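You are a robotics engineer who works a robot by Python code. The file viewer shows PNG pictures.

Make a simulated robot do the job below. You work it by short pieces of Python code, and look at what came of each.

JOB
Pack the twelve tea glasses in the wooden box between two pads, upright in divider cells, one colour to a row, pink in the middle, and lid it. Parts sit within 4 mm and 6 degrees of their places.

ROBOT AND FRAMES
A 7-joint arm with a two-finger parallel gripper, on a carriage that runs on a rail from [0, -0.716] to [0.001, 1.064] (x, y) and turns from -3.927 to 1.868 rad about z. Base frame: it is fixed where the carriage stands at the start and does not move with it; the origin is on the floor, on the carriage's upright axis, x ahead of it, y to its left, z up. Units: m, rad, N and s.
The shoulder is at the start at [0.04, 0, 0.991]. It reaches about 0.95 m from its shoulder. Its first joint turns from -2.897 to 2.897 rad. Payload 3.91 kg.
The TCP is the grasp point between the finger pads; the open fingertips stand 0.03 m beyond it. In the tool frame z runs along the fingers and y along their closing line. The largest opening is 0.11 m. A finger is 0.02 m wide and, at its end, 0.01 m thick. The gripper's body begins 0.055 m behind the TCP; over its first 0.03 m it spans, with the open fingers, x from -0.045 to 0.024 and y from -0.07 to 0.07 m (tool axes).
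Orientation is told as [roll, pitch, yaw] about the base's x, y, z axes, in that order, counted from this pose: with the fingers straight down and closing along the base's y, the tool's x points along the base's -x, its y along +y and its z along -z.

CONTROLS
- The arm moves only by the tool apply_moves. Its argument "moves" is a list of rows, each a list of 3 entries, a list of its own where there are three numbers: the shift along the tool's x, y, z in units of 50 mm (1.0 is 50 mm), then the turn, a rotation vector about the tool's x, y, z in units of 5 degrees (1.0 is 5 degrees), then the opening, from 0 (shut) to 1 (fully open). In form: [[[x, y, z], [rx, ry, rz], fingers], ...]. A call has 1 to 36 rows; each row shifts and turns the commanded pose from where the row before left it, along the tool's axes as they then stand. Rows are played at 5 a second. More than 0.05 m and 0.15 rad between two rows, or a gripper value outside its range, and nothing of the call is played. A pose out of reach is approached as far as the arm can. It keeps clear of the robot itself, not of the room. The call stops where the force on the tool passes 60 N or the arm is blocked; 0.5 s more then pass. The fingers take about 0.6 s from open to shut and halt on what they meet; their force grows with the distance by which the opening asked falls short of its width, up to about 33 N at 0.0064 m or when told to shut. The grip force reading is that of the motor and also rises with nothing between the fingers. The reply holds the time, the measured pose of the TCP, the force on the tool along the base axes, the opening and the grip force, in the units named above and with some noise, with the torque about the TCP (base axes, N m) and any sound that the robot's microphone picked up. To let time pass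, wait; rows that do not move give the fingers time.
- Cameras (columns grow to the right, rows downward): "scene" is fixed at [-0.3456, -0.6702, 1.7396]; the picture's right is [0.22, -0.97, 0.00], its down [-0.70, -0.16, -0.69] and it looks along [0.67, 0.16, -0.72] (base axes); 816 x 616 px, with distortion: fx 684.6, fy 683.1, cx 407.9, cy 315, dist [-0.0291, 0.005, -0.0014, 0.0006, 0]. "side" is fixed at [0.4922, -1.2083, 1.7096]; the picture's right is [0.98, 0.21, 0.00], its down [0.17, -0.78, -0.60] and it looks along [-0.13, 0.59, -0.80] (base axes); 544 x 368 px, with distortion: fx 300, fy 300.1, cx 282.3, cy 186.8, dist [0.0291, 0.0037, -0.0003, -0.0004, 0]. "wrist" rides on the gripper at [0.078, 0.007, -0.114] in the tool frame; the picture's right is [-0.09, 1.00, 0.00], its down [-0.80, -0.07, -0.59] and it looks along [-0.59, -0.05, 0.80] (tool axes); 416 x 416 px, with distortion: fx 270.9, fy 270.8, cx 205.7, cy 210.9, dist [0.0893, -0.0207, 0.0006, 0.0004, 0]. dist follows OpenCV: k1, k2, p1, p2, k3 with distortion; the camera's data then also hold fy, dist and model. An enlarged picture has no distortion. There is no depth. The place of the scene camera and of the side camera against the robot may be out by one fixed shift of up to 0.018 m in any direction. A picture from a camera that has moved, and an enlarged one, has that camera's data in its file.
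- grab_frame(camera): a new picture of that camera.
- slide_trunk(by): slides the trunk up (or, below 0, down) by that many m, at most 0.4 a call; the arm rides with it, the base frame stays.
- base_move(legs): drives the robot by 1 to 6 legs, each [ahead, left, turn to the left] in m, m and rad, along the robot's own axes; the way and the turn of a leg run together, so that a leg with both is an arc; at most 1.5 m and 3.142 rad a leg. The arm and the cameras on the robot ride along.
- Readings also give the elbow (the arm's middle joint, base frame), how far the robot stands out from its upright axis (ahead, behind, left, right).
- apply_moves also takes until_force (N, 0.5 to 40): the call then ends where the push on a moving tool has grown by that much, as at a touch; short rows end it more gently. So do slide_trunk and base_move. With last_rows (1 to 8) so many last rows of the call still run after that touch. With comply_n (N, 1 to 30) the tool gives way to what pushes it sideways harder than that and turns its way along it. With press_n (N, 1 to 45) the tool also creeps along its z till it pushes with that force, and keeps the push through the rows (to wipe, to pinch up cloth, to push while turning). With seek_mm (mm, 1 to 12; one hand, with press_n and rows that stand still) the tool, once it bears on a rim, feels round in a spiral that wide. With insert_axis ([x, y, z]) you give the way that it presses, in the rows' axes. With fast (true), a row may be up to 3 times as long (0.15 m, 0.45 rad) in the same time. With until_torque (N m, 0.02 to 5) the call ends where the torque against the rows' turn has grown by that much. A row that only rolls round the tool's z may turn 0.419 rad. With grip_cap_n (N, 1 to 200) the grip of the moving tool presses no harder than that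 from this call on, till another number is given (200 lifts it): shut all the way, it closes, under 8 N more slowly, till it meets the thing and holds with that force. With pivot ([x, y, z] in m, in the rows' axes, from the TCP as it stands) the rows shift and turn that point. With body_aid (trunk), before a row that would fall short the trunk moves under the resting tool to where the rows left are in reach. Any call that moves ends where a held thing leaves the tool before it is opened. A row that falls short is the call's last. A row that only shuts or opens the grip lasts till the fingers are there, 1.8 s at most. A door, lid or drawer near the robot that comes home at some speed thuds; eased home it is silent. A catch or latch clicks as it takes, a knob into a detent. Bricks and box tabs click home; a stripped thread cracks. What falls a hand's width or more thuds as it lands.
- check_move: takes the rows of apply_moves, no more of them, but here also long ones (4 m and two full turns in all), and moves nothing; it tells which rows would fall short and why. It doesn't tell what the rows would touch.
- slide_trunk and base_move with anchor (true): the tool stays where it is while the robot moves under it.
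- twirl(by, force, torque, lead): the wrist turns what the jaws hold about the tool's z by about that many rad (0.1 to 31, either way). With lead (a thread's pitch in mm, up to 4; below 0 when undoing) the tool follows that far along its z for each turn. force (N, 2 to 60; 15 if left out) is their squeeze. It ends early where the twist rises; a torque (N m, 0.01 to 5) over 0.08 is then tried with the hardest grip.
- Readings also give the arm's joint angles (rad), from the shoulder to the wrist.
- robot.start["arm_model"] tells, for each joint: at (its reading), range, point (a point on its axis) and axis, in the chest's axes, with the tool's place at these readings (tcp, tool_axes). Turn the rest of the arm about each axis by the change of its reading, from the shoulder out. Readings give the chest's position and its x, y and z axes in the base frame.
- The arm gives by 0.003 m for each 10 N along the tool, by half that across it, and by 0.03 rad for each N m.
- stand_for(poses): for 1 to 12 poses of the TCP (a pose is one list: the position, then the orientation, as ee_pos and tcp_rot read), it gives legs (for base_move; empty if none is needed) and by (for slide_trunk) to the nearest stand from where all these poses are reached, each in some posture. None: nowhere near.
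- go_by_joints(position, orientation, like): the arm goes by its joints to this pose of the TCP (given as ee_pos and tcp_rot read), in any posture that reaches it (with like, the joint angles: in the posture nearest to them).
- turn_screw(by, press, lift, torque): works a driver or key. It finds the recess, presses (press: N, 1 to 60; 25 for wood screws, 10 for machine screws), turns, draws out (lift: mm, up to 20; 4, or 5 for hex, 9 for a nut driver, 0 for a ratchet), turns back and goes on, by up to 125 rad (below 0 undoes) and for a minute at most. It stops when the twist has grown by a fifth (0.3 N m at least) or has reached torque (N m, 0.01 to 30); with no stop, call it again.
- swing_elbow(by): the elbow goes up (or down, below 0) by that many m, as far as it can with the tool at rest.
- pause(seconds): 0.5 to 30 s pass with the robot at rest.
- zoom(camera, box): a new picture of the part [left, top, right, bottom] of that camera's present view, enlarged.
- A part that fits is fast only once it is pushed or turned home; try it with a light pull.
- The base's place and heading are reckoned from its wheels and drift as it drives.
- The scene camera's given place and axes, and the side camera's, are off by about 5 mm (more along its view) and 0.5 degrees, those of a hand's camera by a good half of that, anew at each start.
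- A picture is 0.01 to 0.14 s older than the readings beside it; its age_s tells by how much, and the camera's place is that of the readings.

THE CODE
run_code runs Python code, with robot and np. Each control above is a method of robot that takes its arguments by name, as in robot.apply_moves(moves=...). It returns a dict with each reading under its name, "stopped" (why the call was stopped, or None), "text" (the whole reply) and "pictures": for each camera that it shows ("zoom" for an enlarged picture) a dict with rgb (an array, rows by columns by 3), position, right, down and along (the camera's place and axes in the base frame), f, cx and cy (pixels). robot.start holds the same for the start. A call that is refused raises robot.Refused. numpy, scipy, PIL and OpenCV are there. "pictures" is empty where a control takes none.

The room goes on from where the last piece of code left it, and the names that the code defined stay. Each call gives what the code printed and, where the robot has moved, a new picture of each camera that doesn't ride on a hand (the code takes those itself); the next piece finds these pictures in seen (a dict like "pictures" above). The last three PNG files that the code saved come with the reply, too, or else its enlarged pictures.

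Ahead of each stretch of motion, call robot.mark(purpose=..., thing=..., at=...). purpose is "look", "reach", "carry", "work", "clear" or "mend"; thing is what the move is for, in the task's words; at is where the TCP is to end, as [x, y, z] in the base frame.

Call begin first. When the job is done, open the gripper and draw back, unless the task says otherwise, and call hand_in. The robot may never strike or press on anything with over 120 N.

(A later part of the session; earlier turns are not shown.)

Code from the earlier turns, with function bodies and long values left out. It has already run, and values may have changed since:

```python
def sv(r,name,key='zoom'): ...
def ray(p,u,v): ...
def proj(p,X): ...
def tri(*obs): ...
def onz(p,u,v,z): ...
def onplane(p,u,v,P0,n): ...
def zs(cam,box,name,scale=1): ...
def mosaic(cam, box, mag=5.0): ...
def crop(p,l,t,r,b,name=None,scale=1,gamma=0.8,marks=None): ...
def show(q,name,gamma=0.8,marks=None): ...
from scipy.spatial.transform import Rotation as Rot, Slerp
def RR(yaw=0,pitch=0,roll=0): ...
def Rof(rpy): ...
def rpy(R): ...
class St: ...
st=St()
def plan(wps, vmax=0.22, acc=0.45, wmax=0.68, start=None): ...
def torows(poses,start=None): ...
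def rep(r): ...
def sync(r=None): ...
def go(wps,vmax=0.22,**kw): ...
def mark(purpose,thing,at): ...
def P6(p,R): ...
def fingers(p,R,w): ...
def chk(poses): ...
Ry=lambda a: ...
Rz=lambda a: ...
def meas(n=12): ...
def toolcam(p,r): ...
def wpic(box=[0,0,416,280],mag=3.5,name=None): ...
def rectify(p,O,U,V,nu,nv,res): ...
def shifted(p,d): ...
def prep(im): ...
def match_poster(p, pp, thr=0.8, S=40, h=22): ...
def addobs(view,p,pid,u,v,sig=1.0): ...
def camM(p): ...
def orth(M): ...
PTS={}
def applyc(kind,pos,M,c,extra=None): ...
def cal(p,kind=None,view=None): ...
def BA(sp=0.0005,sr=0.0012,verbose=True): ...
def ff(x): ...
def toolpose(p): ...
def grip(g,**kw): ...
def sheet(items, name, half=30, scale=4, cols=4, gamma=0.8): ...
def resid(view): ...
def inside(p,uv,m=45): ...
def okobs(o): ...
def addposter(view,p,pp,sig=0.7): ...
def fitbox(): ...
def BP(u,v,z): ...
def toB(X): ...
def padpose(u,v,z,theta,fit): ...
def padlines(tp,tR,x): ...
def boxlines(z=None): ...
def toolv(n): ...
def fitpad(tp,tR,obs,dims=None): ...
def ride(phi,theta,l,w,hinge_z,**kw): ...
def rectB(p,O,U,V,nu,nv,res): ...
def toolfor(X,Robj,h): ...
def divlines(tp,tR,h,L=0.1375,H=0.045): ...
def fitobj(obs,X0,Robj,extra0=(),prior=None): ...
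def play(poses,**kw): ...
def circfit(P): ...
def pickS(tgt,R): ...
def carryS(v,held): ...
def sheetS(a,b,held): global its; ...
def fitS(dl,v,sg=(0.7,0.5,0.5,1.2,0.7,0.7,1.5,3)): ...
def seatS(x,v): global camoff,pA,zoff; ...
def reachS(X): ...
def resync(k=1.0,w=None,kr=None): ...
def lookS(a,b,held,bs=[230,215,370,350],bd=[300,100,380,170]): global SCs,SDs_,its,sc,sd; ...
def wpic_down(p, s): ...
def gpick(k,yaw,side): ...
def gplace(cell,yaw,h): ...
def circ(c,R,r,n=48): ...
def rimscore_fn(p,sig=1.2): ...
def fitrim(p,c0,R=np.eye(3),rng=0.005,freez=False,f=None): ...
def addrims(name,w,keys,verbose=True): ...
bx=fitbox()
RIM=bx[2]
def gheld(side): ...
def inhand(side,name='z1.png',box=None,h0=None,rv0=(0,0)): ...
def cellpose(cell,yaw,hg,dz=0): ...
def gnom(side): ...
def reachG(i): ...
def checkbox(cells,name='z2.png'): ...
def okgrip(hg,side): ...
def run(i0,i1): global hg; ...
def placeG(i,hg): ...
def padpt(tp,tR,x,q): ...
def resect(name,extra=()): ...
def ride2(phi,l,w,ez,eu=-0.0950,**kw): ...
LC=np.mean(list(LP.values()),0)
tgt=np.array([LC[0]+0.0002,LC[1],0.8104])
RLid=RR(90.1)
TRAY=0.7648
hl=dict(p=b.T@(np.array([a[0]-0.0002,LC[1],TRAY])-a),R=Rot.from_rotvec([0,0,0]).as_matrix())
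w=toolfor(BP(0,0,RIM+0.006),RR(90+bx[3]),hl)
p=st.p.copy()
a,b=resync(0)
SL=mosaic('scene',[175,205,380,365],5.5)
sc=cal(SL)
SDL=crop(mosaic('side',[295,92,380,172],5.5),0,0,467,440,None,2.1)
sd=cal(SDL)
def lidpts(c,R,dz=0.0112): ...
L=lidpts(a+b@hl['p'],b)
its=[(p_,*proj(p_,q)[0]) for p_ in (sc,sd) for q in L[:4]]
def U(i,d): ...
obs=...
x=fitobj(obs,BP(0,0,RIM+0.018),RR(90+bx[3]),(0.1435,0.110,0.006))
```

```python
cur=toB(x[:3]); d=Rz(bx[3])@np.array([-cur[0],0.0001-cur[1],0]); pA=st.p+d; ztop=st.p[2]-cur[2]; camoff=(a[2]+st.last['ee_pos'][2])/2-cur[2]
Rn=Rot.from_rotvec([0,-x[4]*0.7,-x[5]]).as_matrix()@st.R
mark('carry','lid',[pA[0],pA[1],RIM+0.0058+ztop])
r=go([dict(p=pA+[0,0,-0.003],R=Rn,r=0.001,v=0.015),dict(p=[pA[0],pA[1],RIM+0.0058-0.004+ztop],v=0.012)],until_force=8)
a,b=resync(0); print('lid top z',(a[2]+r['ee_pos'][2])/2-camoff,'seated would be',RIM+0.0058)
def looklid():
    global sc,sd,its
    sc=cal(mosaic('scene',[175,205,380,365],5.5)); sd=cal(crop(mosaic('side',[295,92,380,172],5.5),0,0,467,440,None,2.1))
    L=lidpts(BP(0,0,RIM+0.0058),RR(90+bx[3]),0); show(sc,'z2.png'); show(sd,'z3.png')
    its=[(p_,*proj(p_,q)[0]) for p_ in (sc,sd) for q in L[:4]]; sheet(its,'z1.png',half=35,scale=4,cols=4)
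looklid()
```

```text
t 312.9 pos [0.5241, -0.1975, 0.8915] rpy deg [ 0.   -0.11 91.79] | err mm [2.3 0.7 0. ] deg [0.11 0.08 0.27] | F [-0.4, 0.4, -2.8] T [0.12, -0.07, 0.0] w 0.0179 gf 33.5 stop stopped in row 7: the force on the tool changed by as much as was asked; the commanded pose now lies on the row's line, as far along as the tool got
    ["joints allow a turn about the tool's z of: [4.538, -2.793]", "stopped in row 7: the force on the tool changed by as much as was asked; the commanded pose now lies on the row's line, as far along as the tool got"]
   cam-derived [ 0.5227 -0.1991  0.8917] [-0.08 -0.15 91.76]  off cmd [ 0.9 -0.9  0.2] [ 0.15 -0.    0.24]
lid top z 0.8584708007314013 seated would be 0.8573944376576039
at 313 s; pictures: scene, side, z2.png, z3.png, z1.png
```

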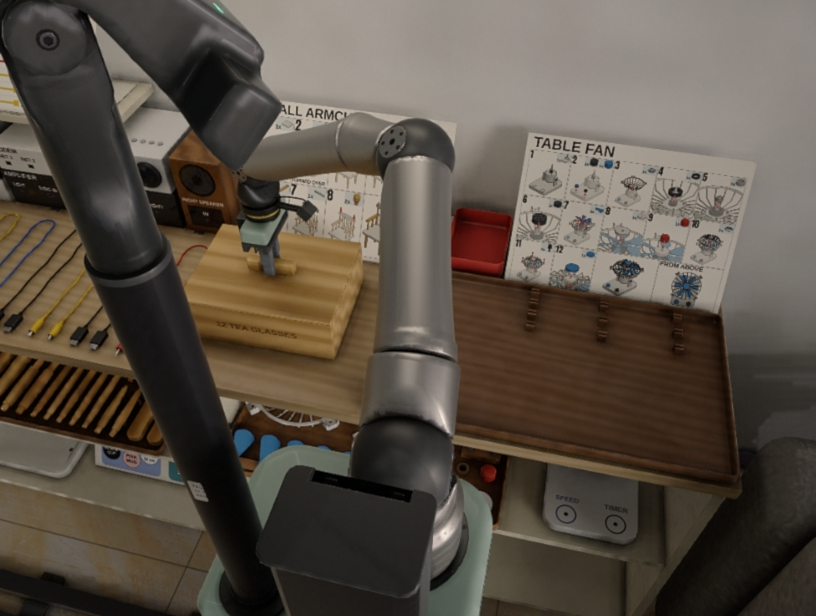

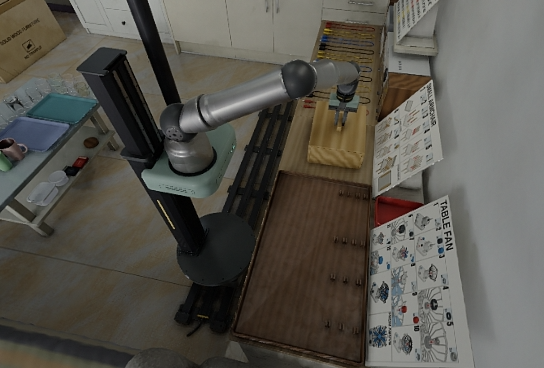

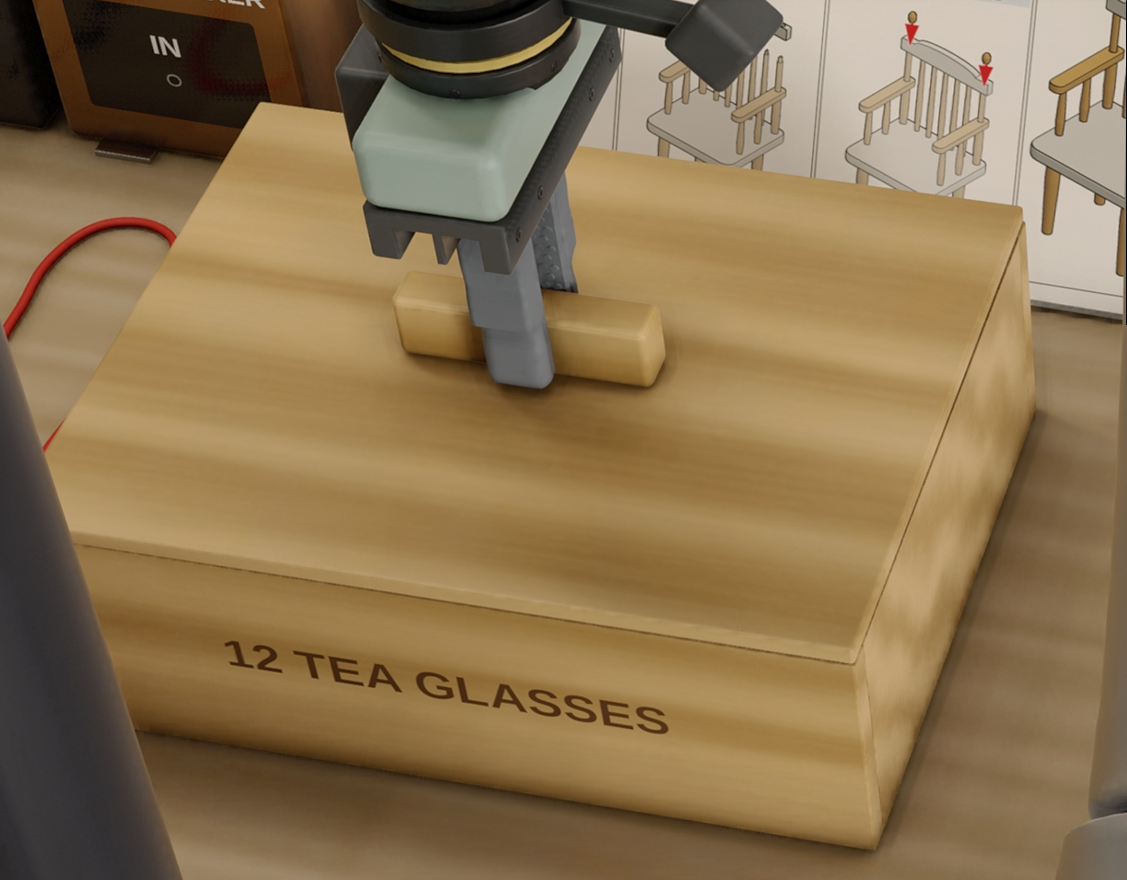

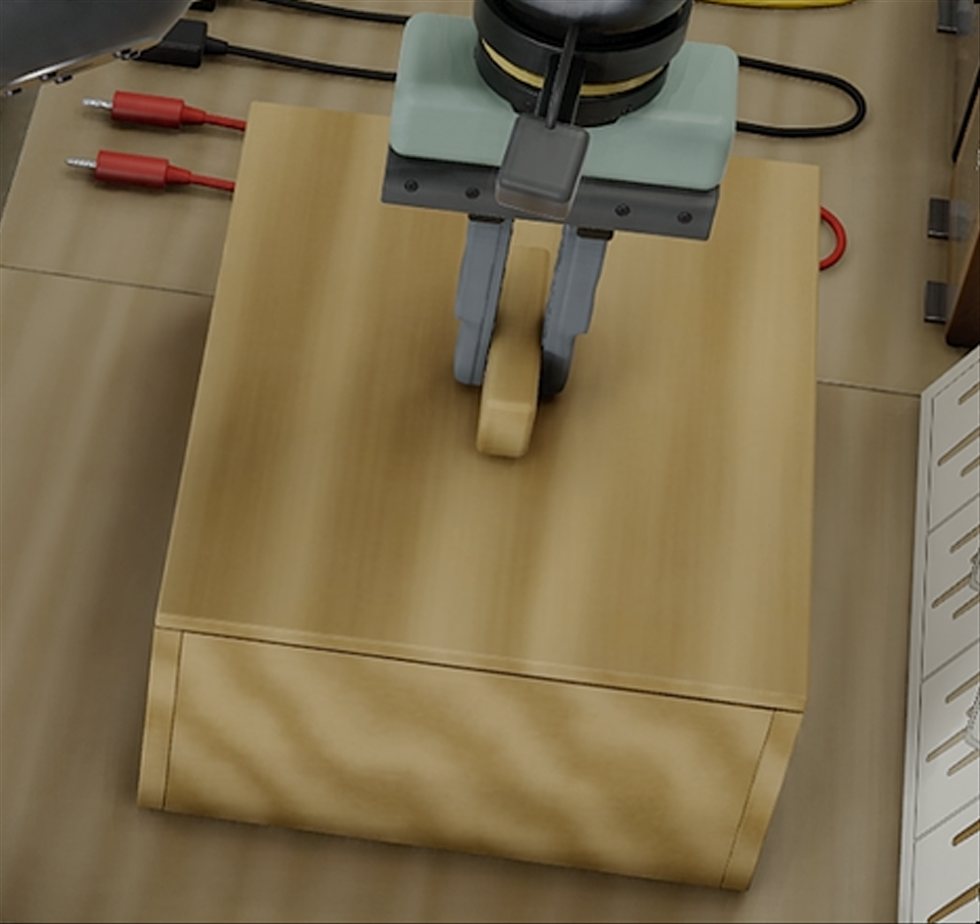

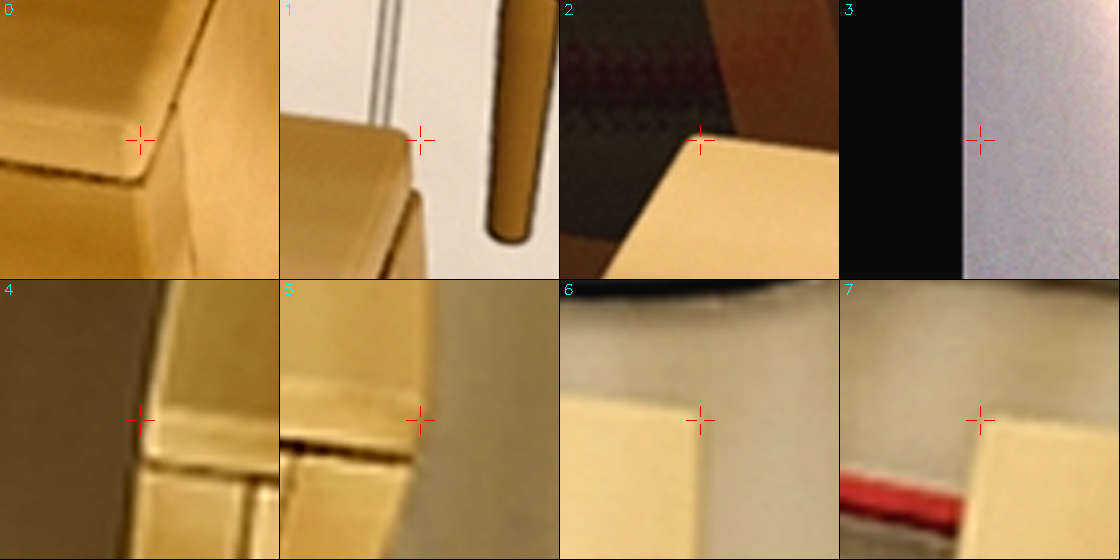

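```python
mark('work','lid',st.p+[0,0,-0.002])
r=go([dict(p=st.p+[0,0,-0.006],v=0.008)],until_force=15)
a,b=resync(0); print('lid top z',(a[2]+r['ee_pos'][2])/2-camoff)
end=np.array([0.42,-0.46,1.03])
mark('clear','lid',end)
grip(0.04); p=st.p.copy()
r=go([dict(p=p+[0,0,0.03],v=0.1,r=0.01),dict(p=p+[-0.005,-0.01,0.09],r=0.05,g=0.06),dict(p=end,g=0.11)])
looklid()
```

```text
t 314.0 pos [0.5225, -0.1976, 0.8922] rpy deg [ 0.   -0.11 91.67] | err mm [0.7 0.6 6.7] deg [0.11 0.08 0.15] | F [0.0, -1.1, 10.3] T [-0.05, 0.05, -0.02] w 0.0179 gf 32.6 stop None
    ["joints allow a turn about the tool's z of: [4.538, -2.793]"]
   cam-derived [ 0.5225 -0.1985  0.8924] [-0.14 -0.09 91.6 ]  off cmd [ 0.8 -0.4  6.9] [ 0.1  -0.06  0.08]
lid top z 0.8591886671761302
t 315.4 pos [0.5226, -0.1973, 0.8924] rpy deg [ 0.   -0.23 91.67] | err mm [0.8 0.9 6.9] deg [0.23 0.08 0.15] | F [-0.4, 0.2, 0.0] T [0.0, 0.01, 0.0] w 0.0398 gf 0.1 stop None
    ['mean force: [0.08, 0.22, -0.97]', "joints allow a turn about the tool's z of: [4.538, -2.793]"]
t 318.3 pos [0.4216, -0.4603, 1.0306] rpy deg [ 0.23 -0.06 91.67] | err mm [ 1.6 -0.3  0.6] deg [0.05 0.3  0.15] | F [0.4, 0.4, 0.7] T [0.0, -0.01, 0.01] w 0.1086 gf 0.1 stop None
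    ["joints allow a turn about the tool's z of: [4.189, -2.793]"]
at 318 s; pictures: scene, side, z2.png, z3.png, z1.png
```

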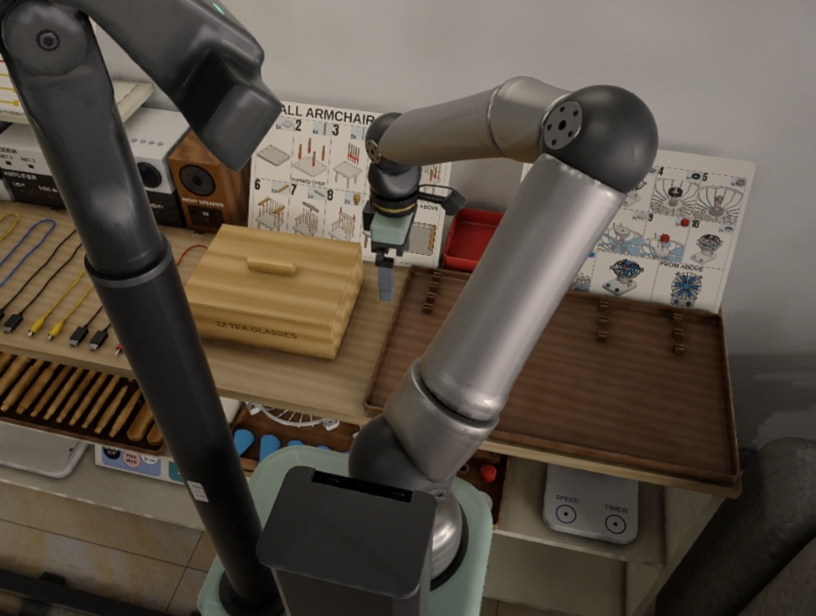

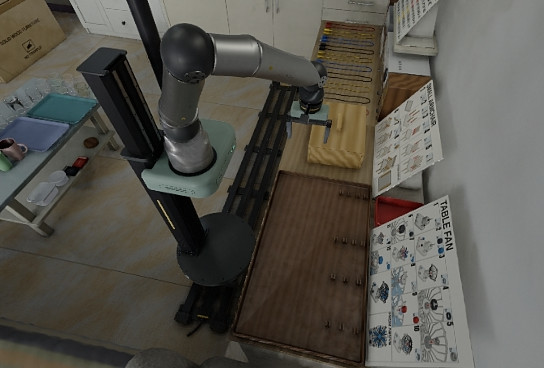

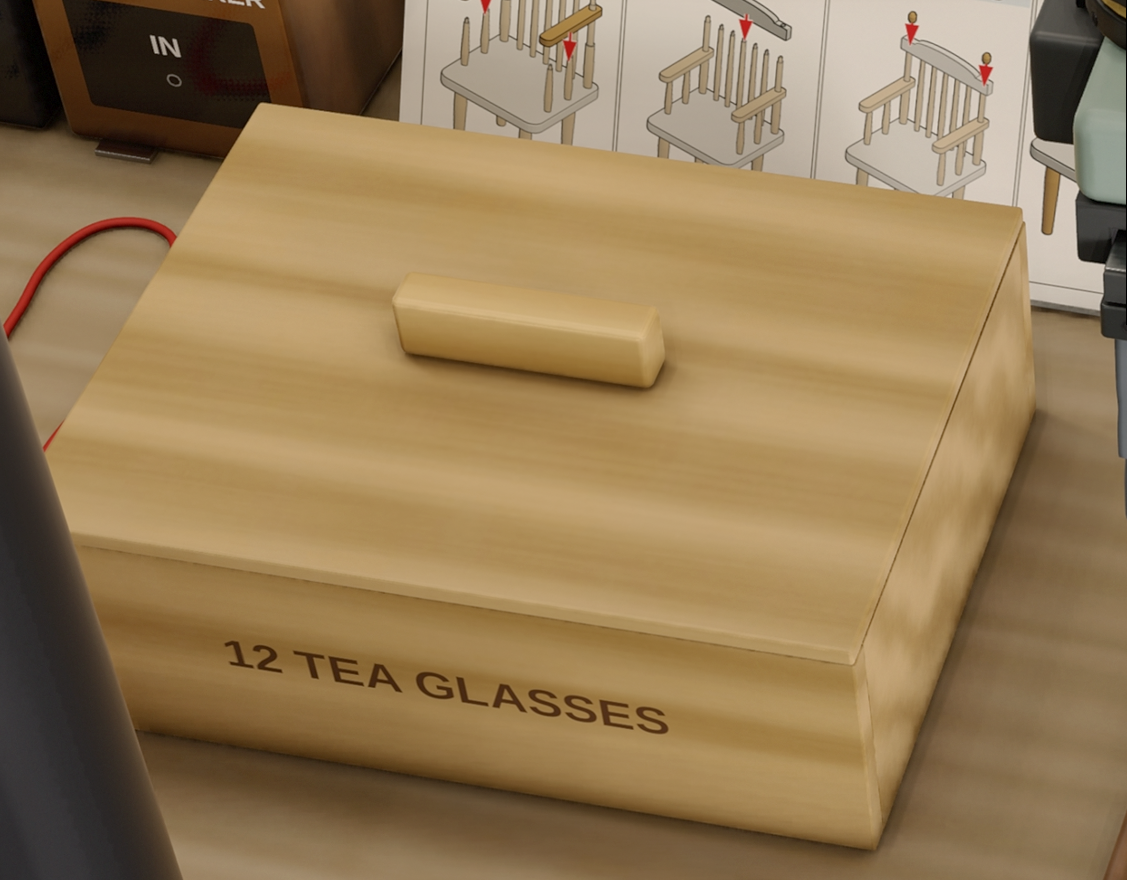

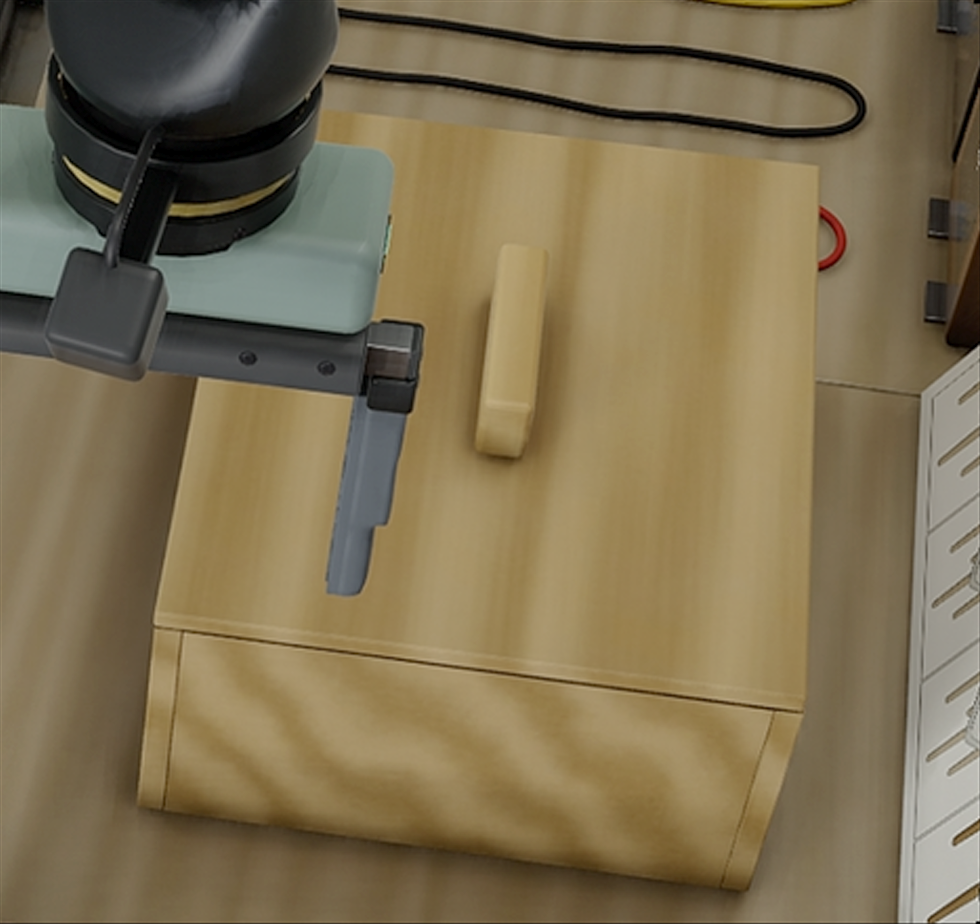

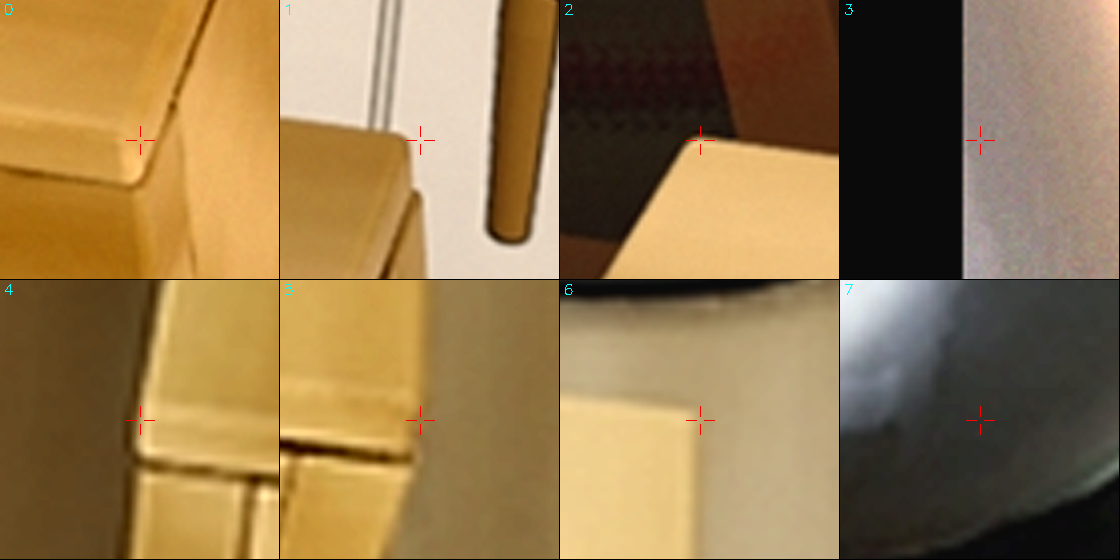

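Request:
hand_in()

```text
Handed in.
```

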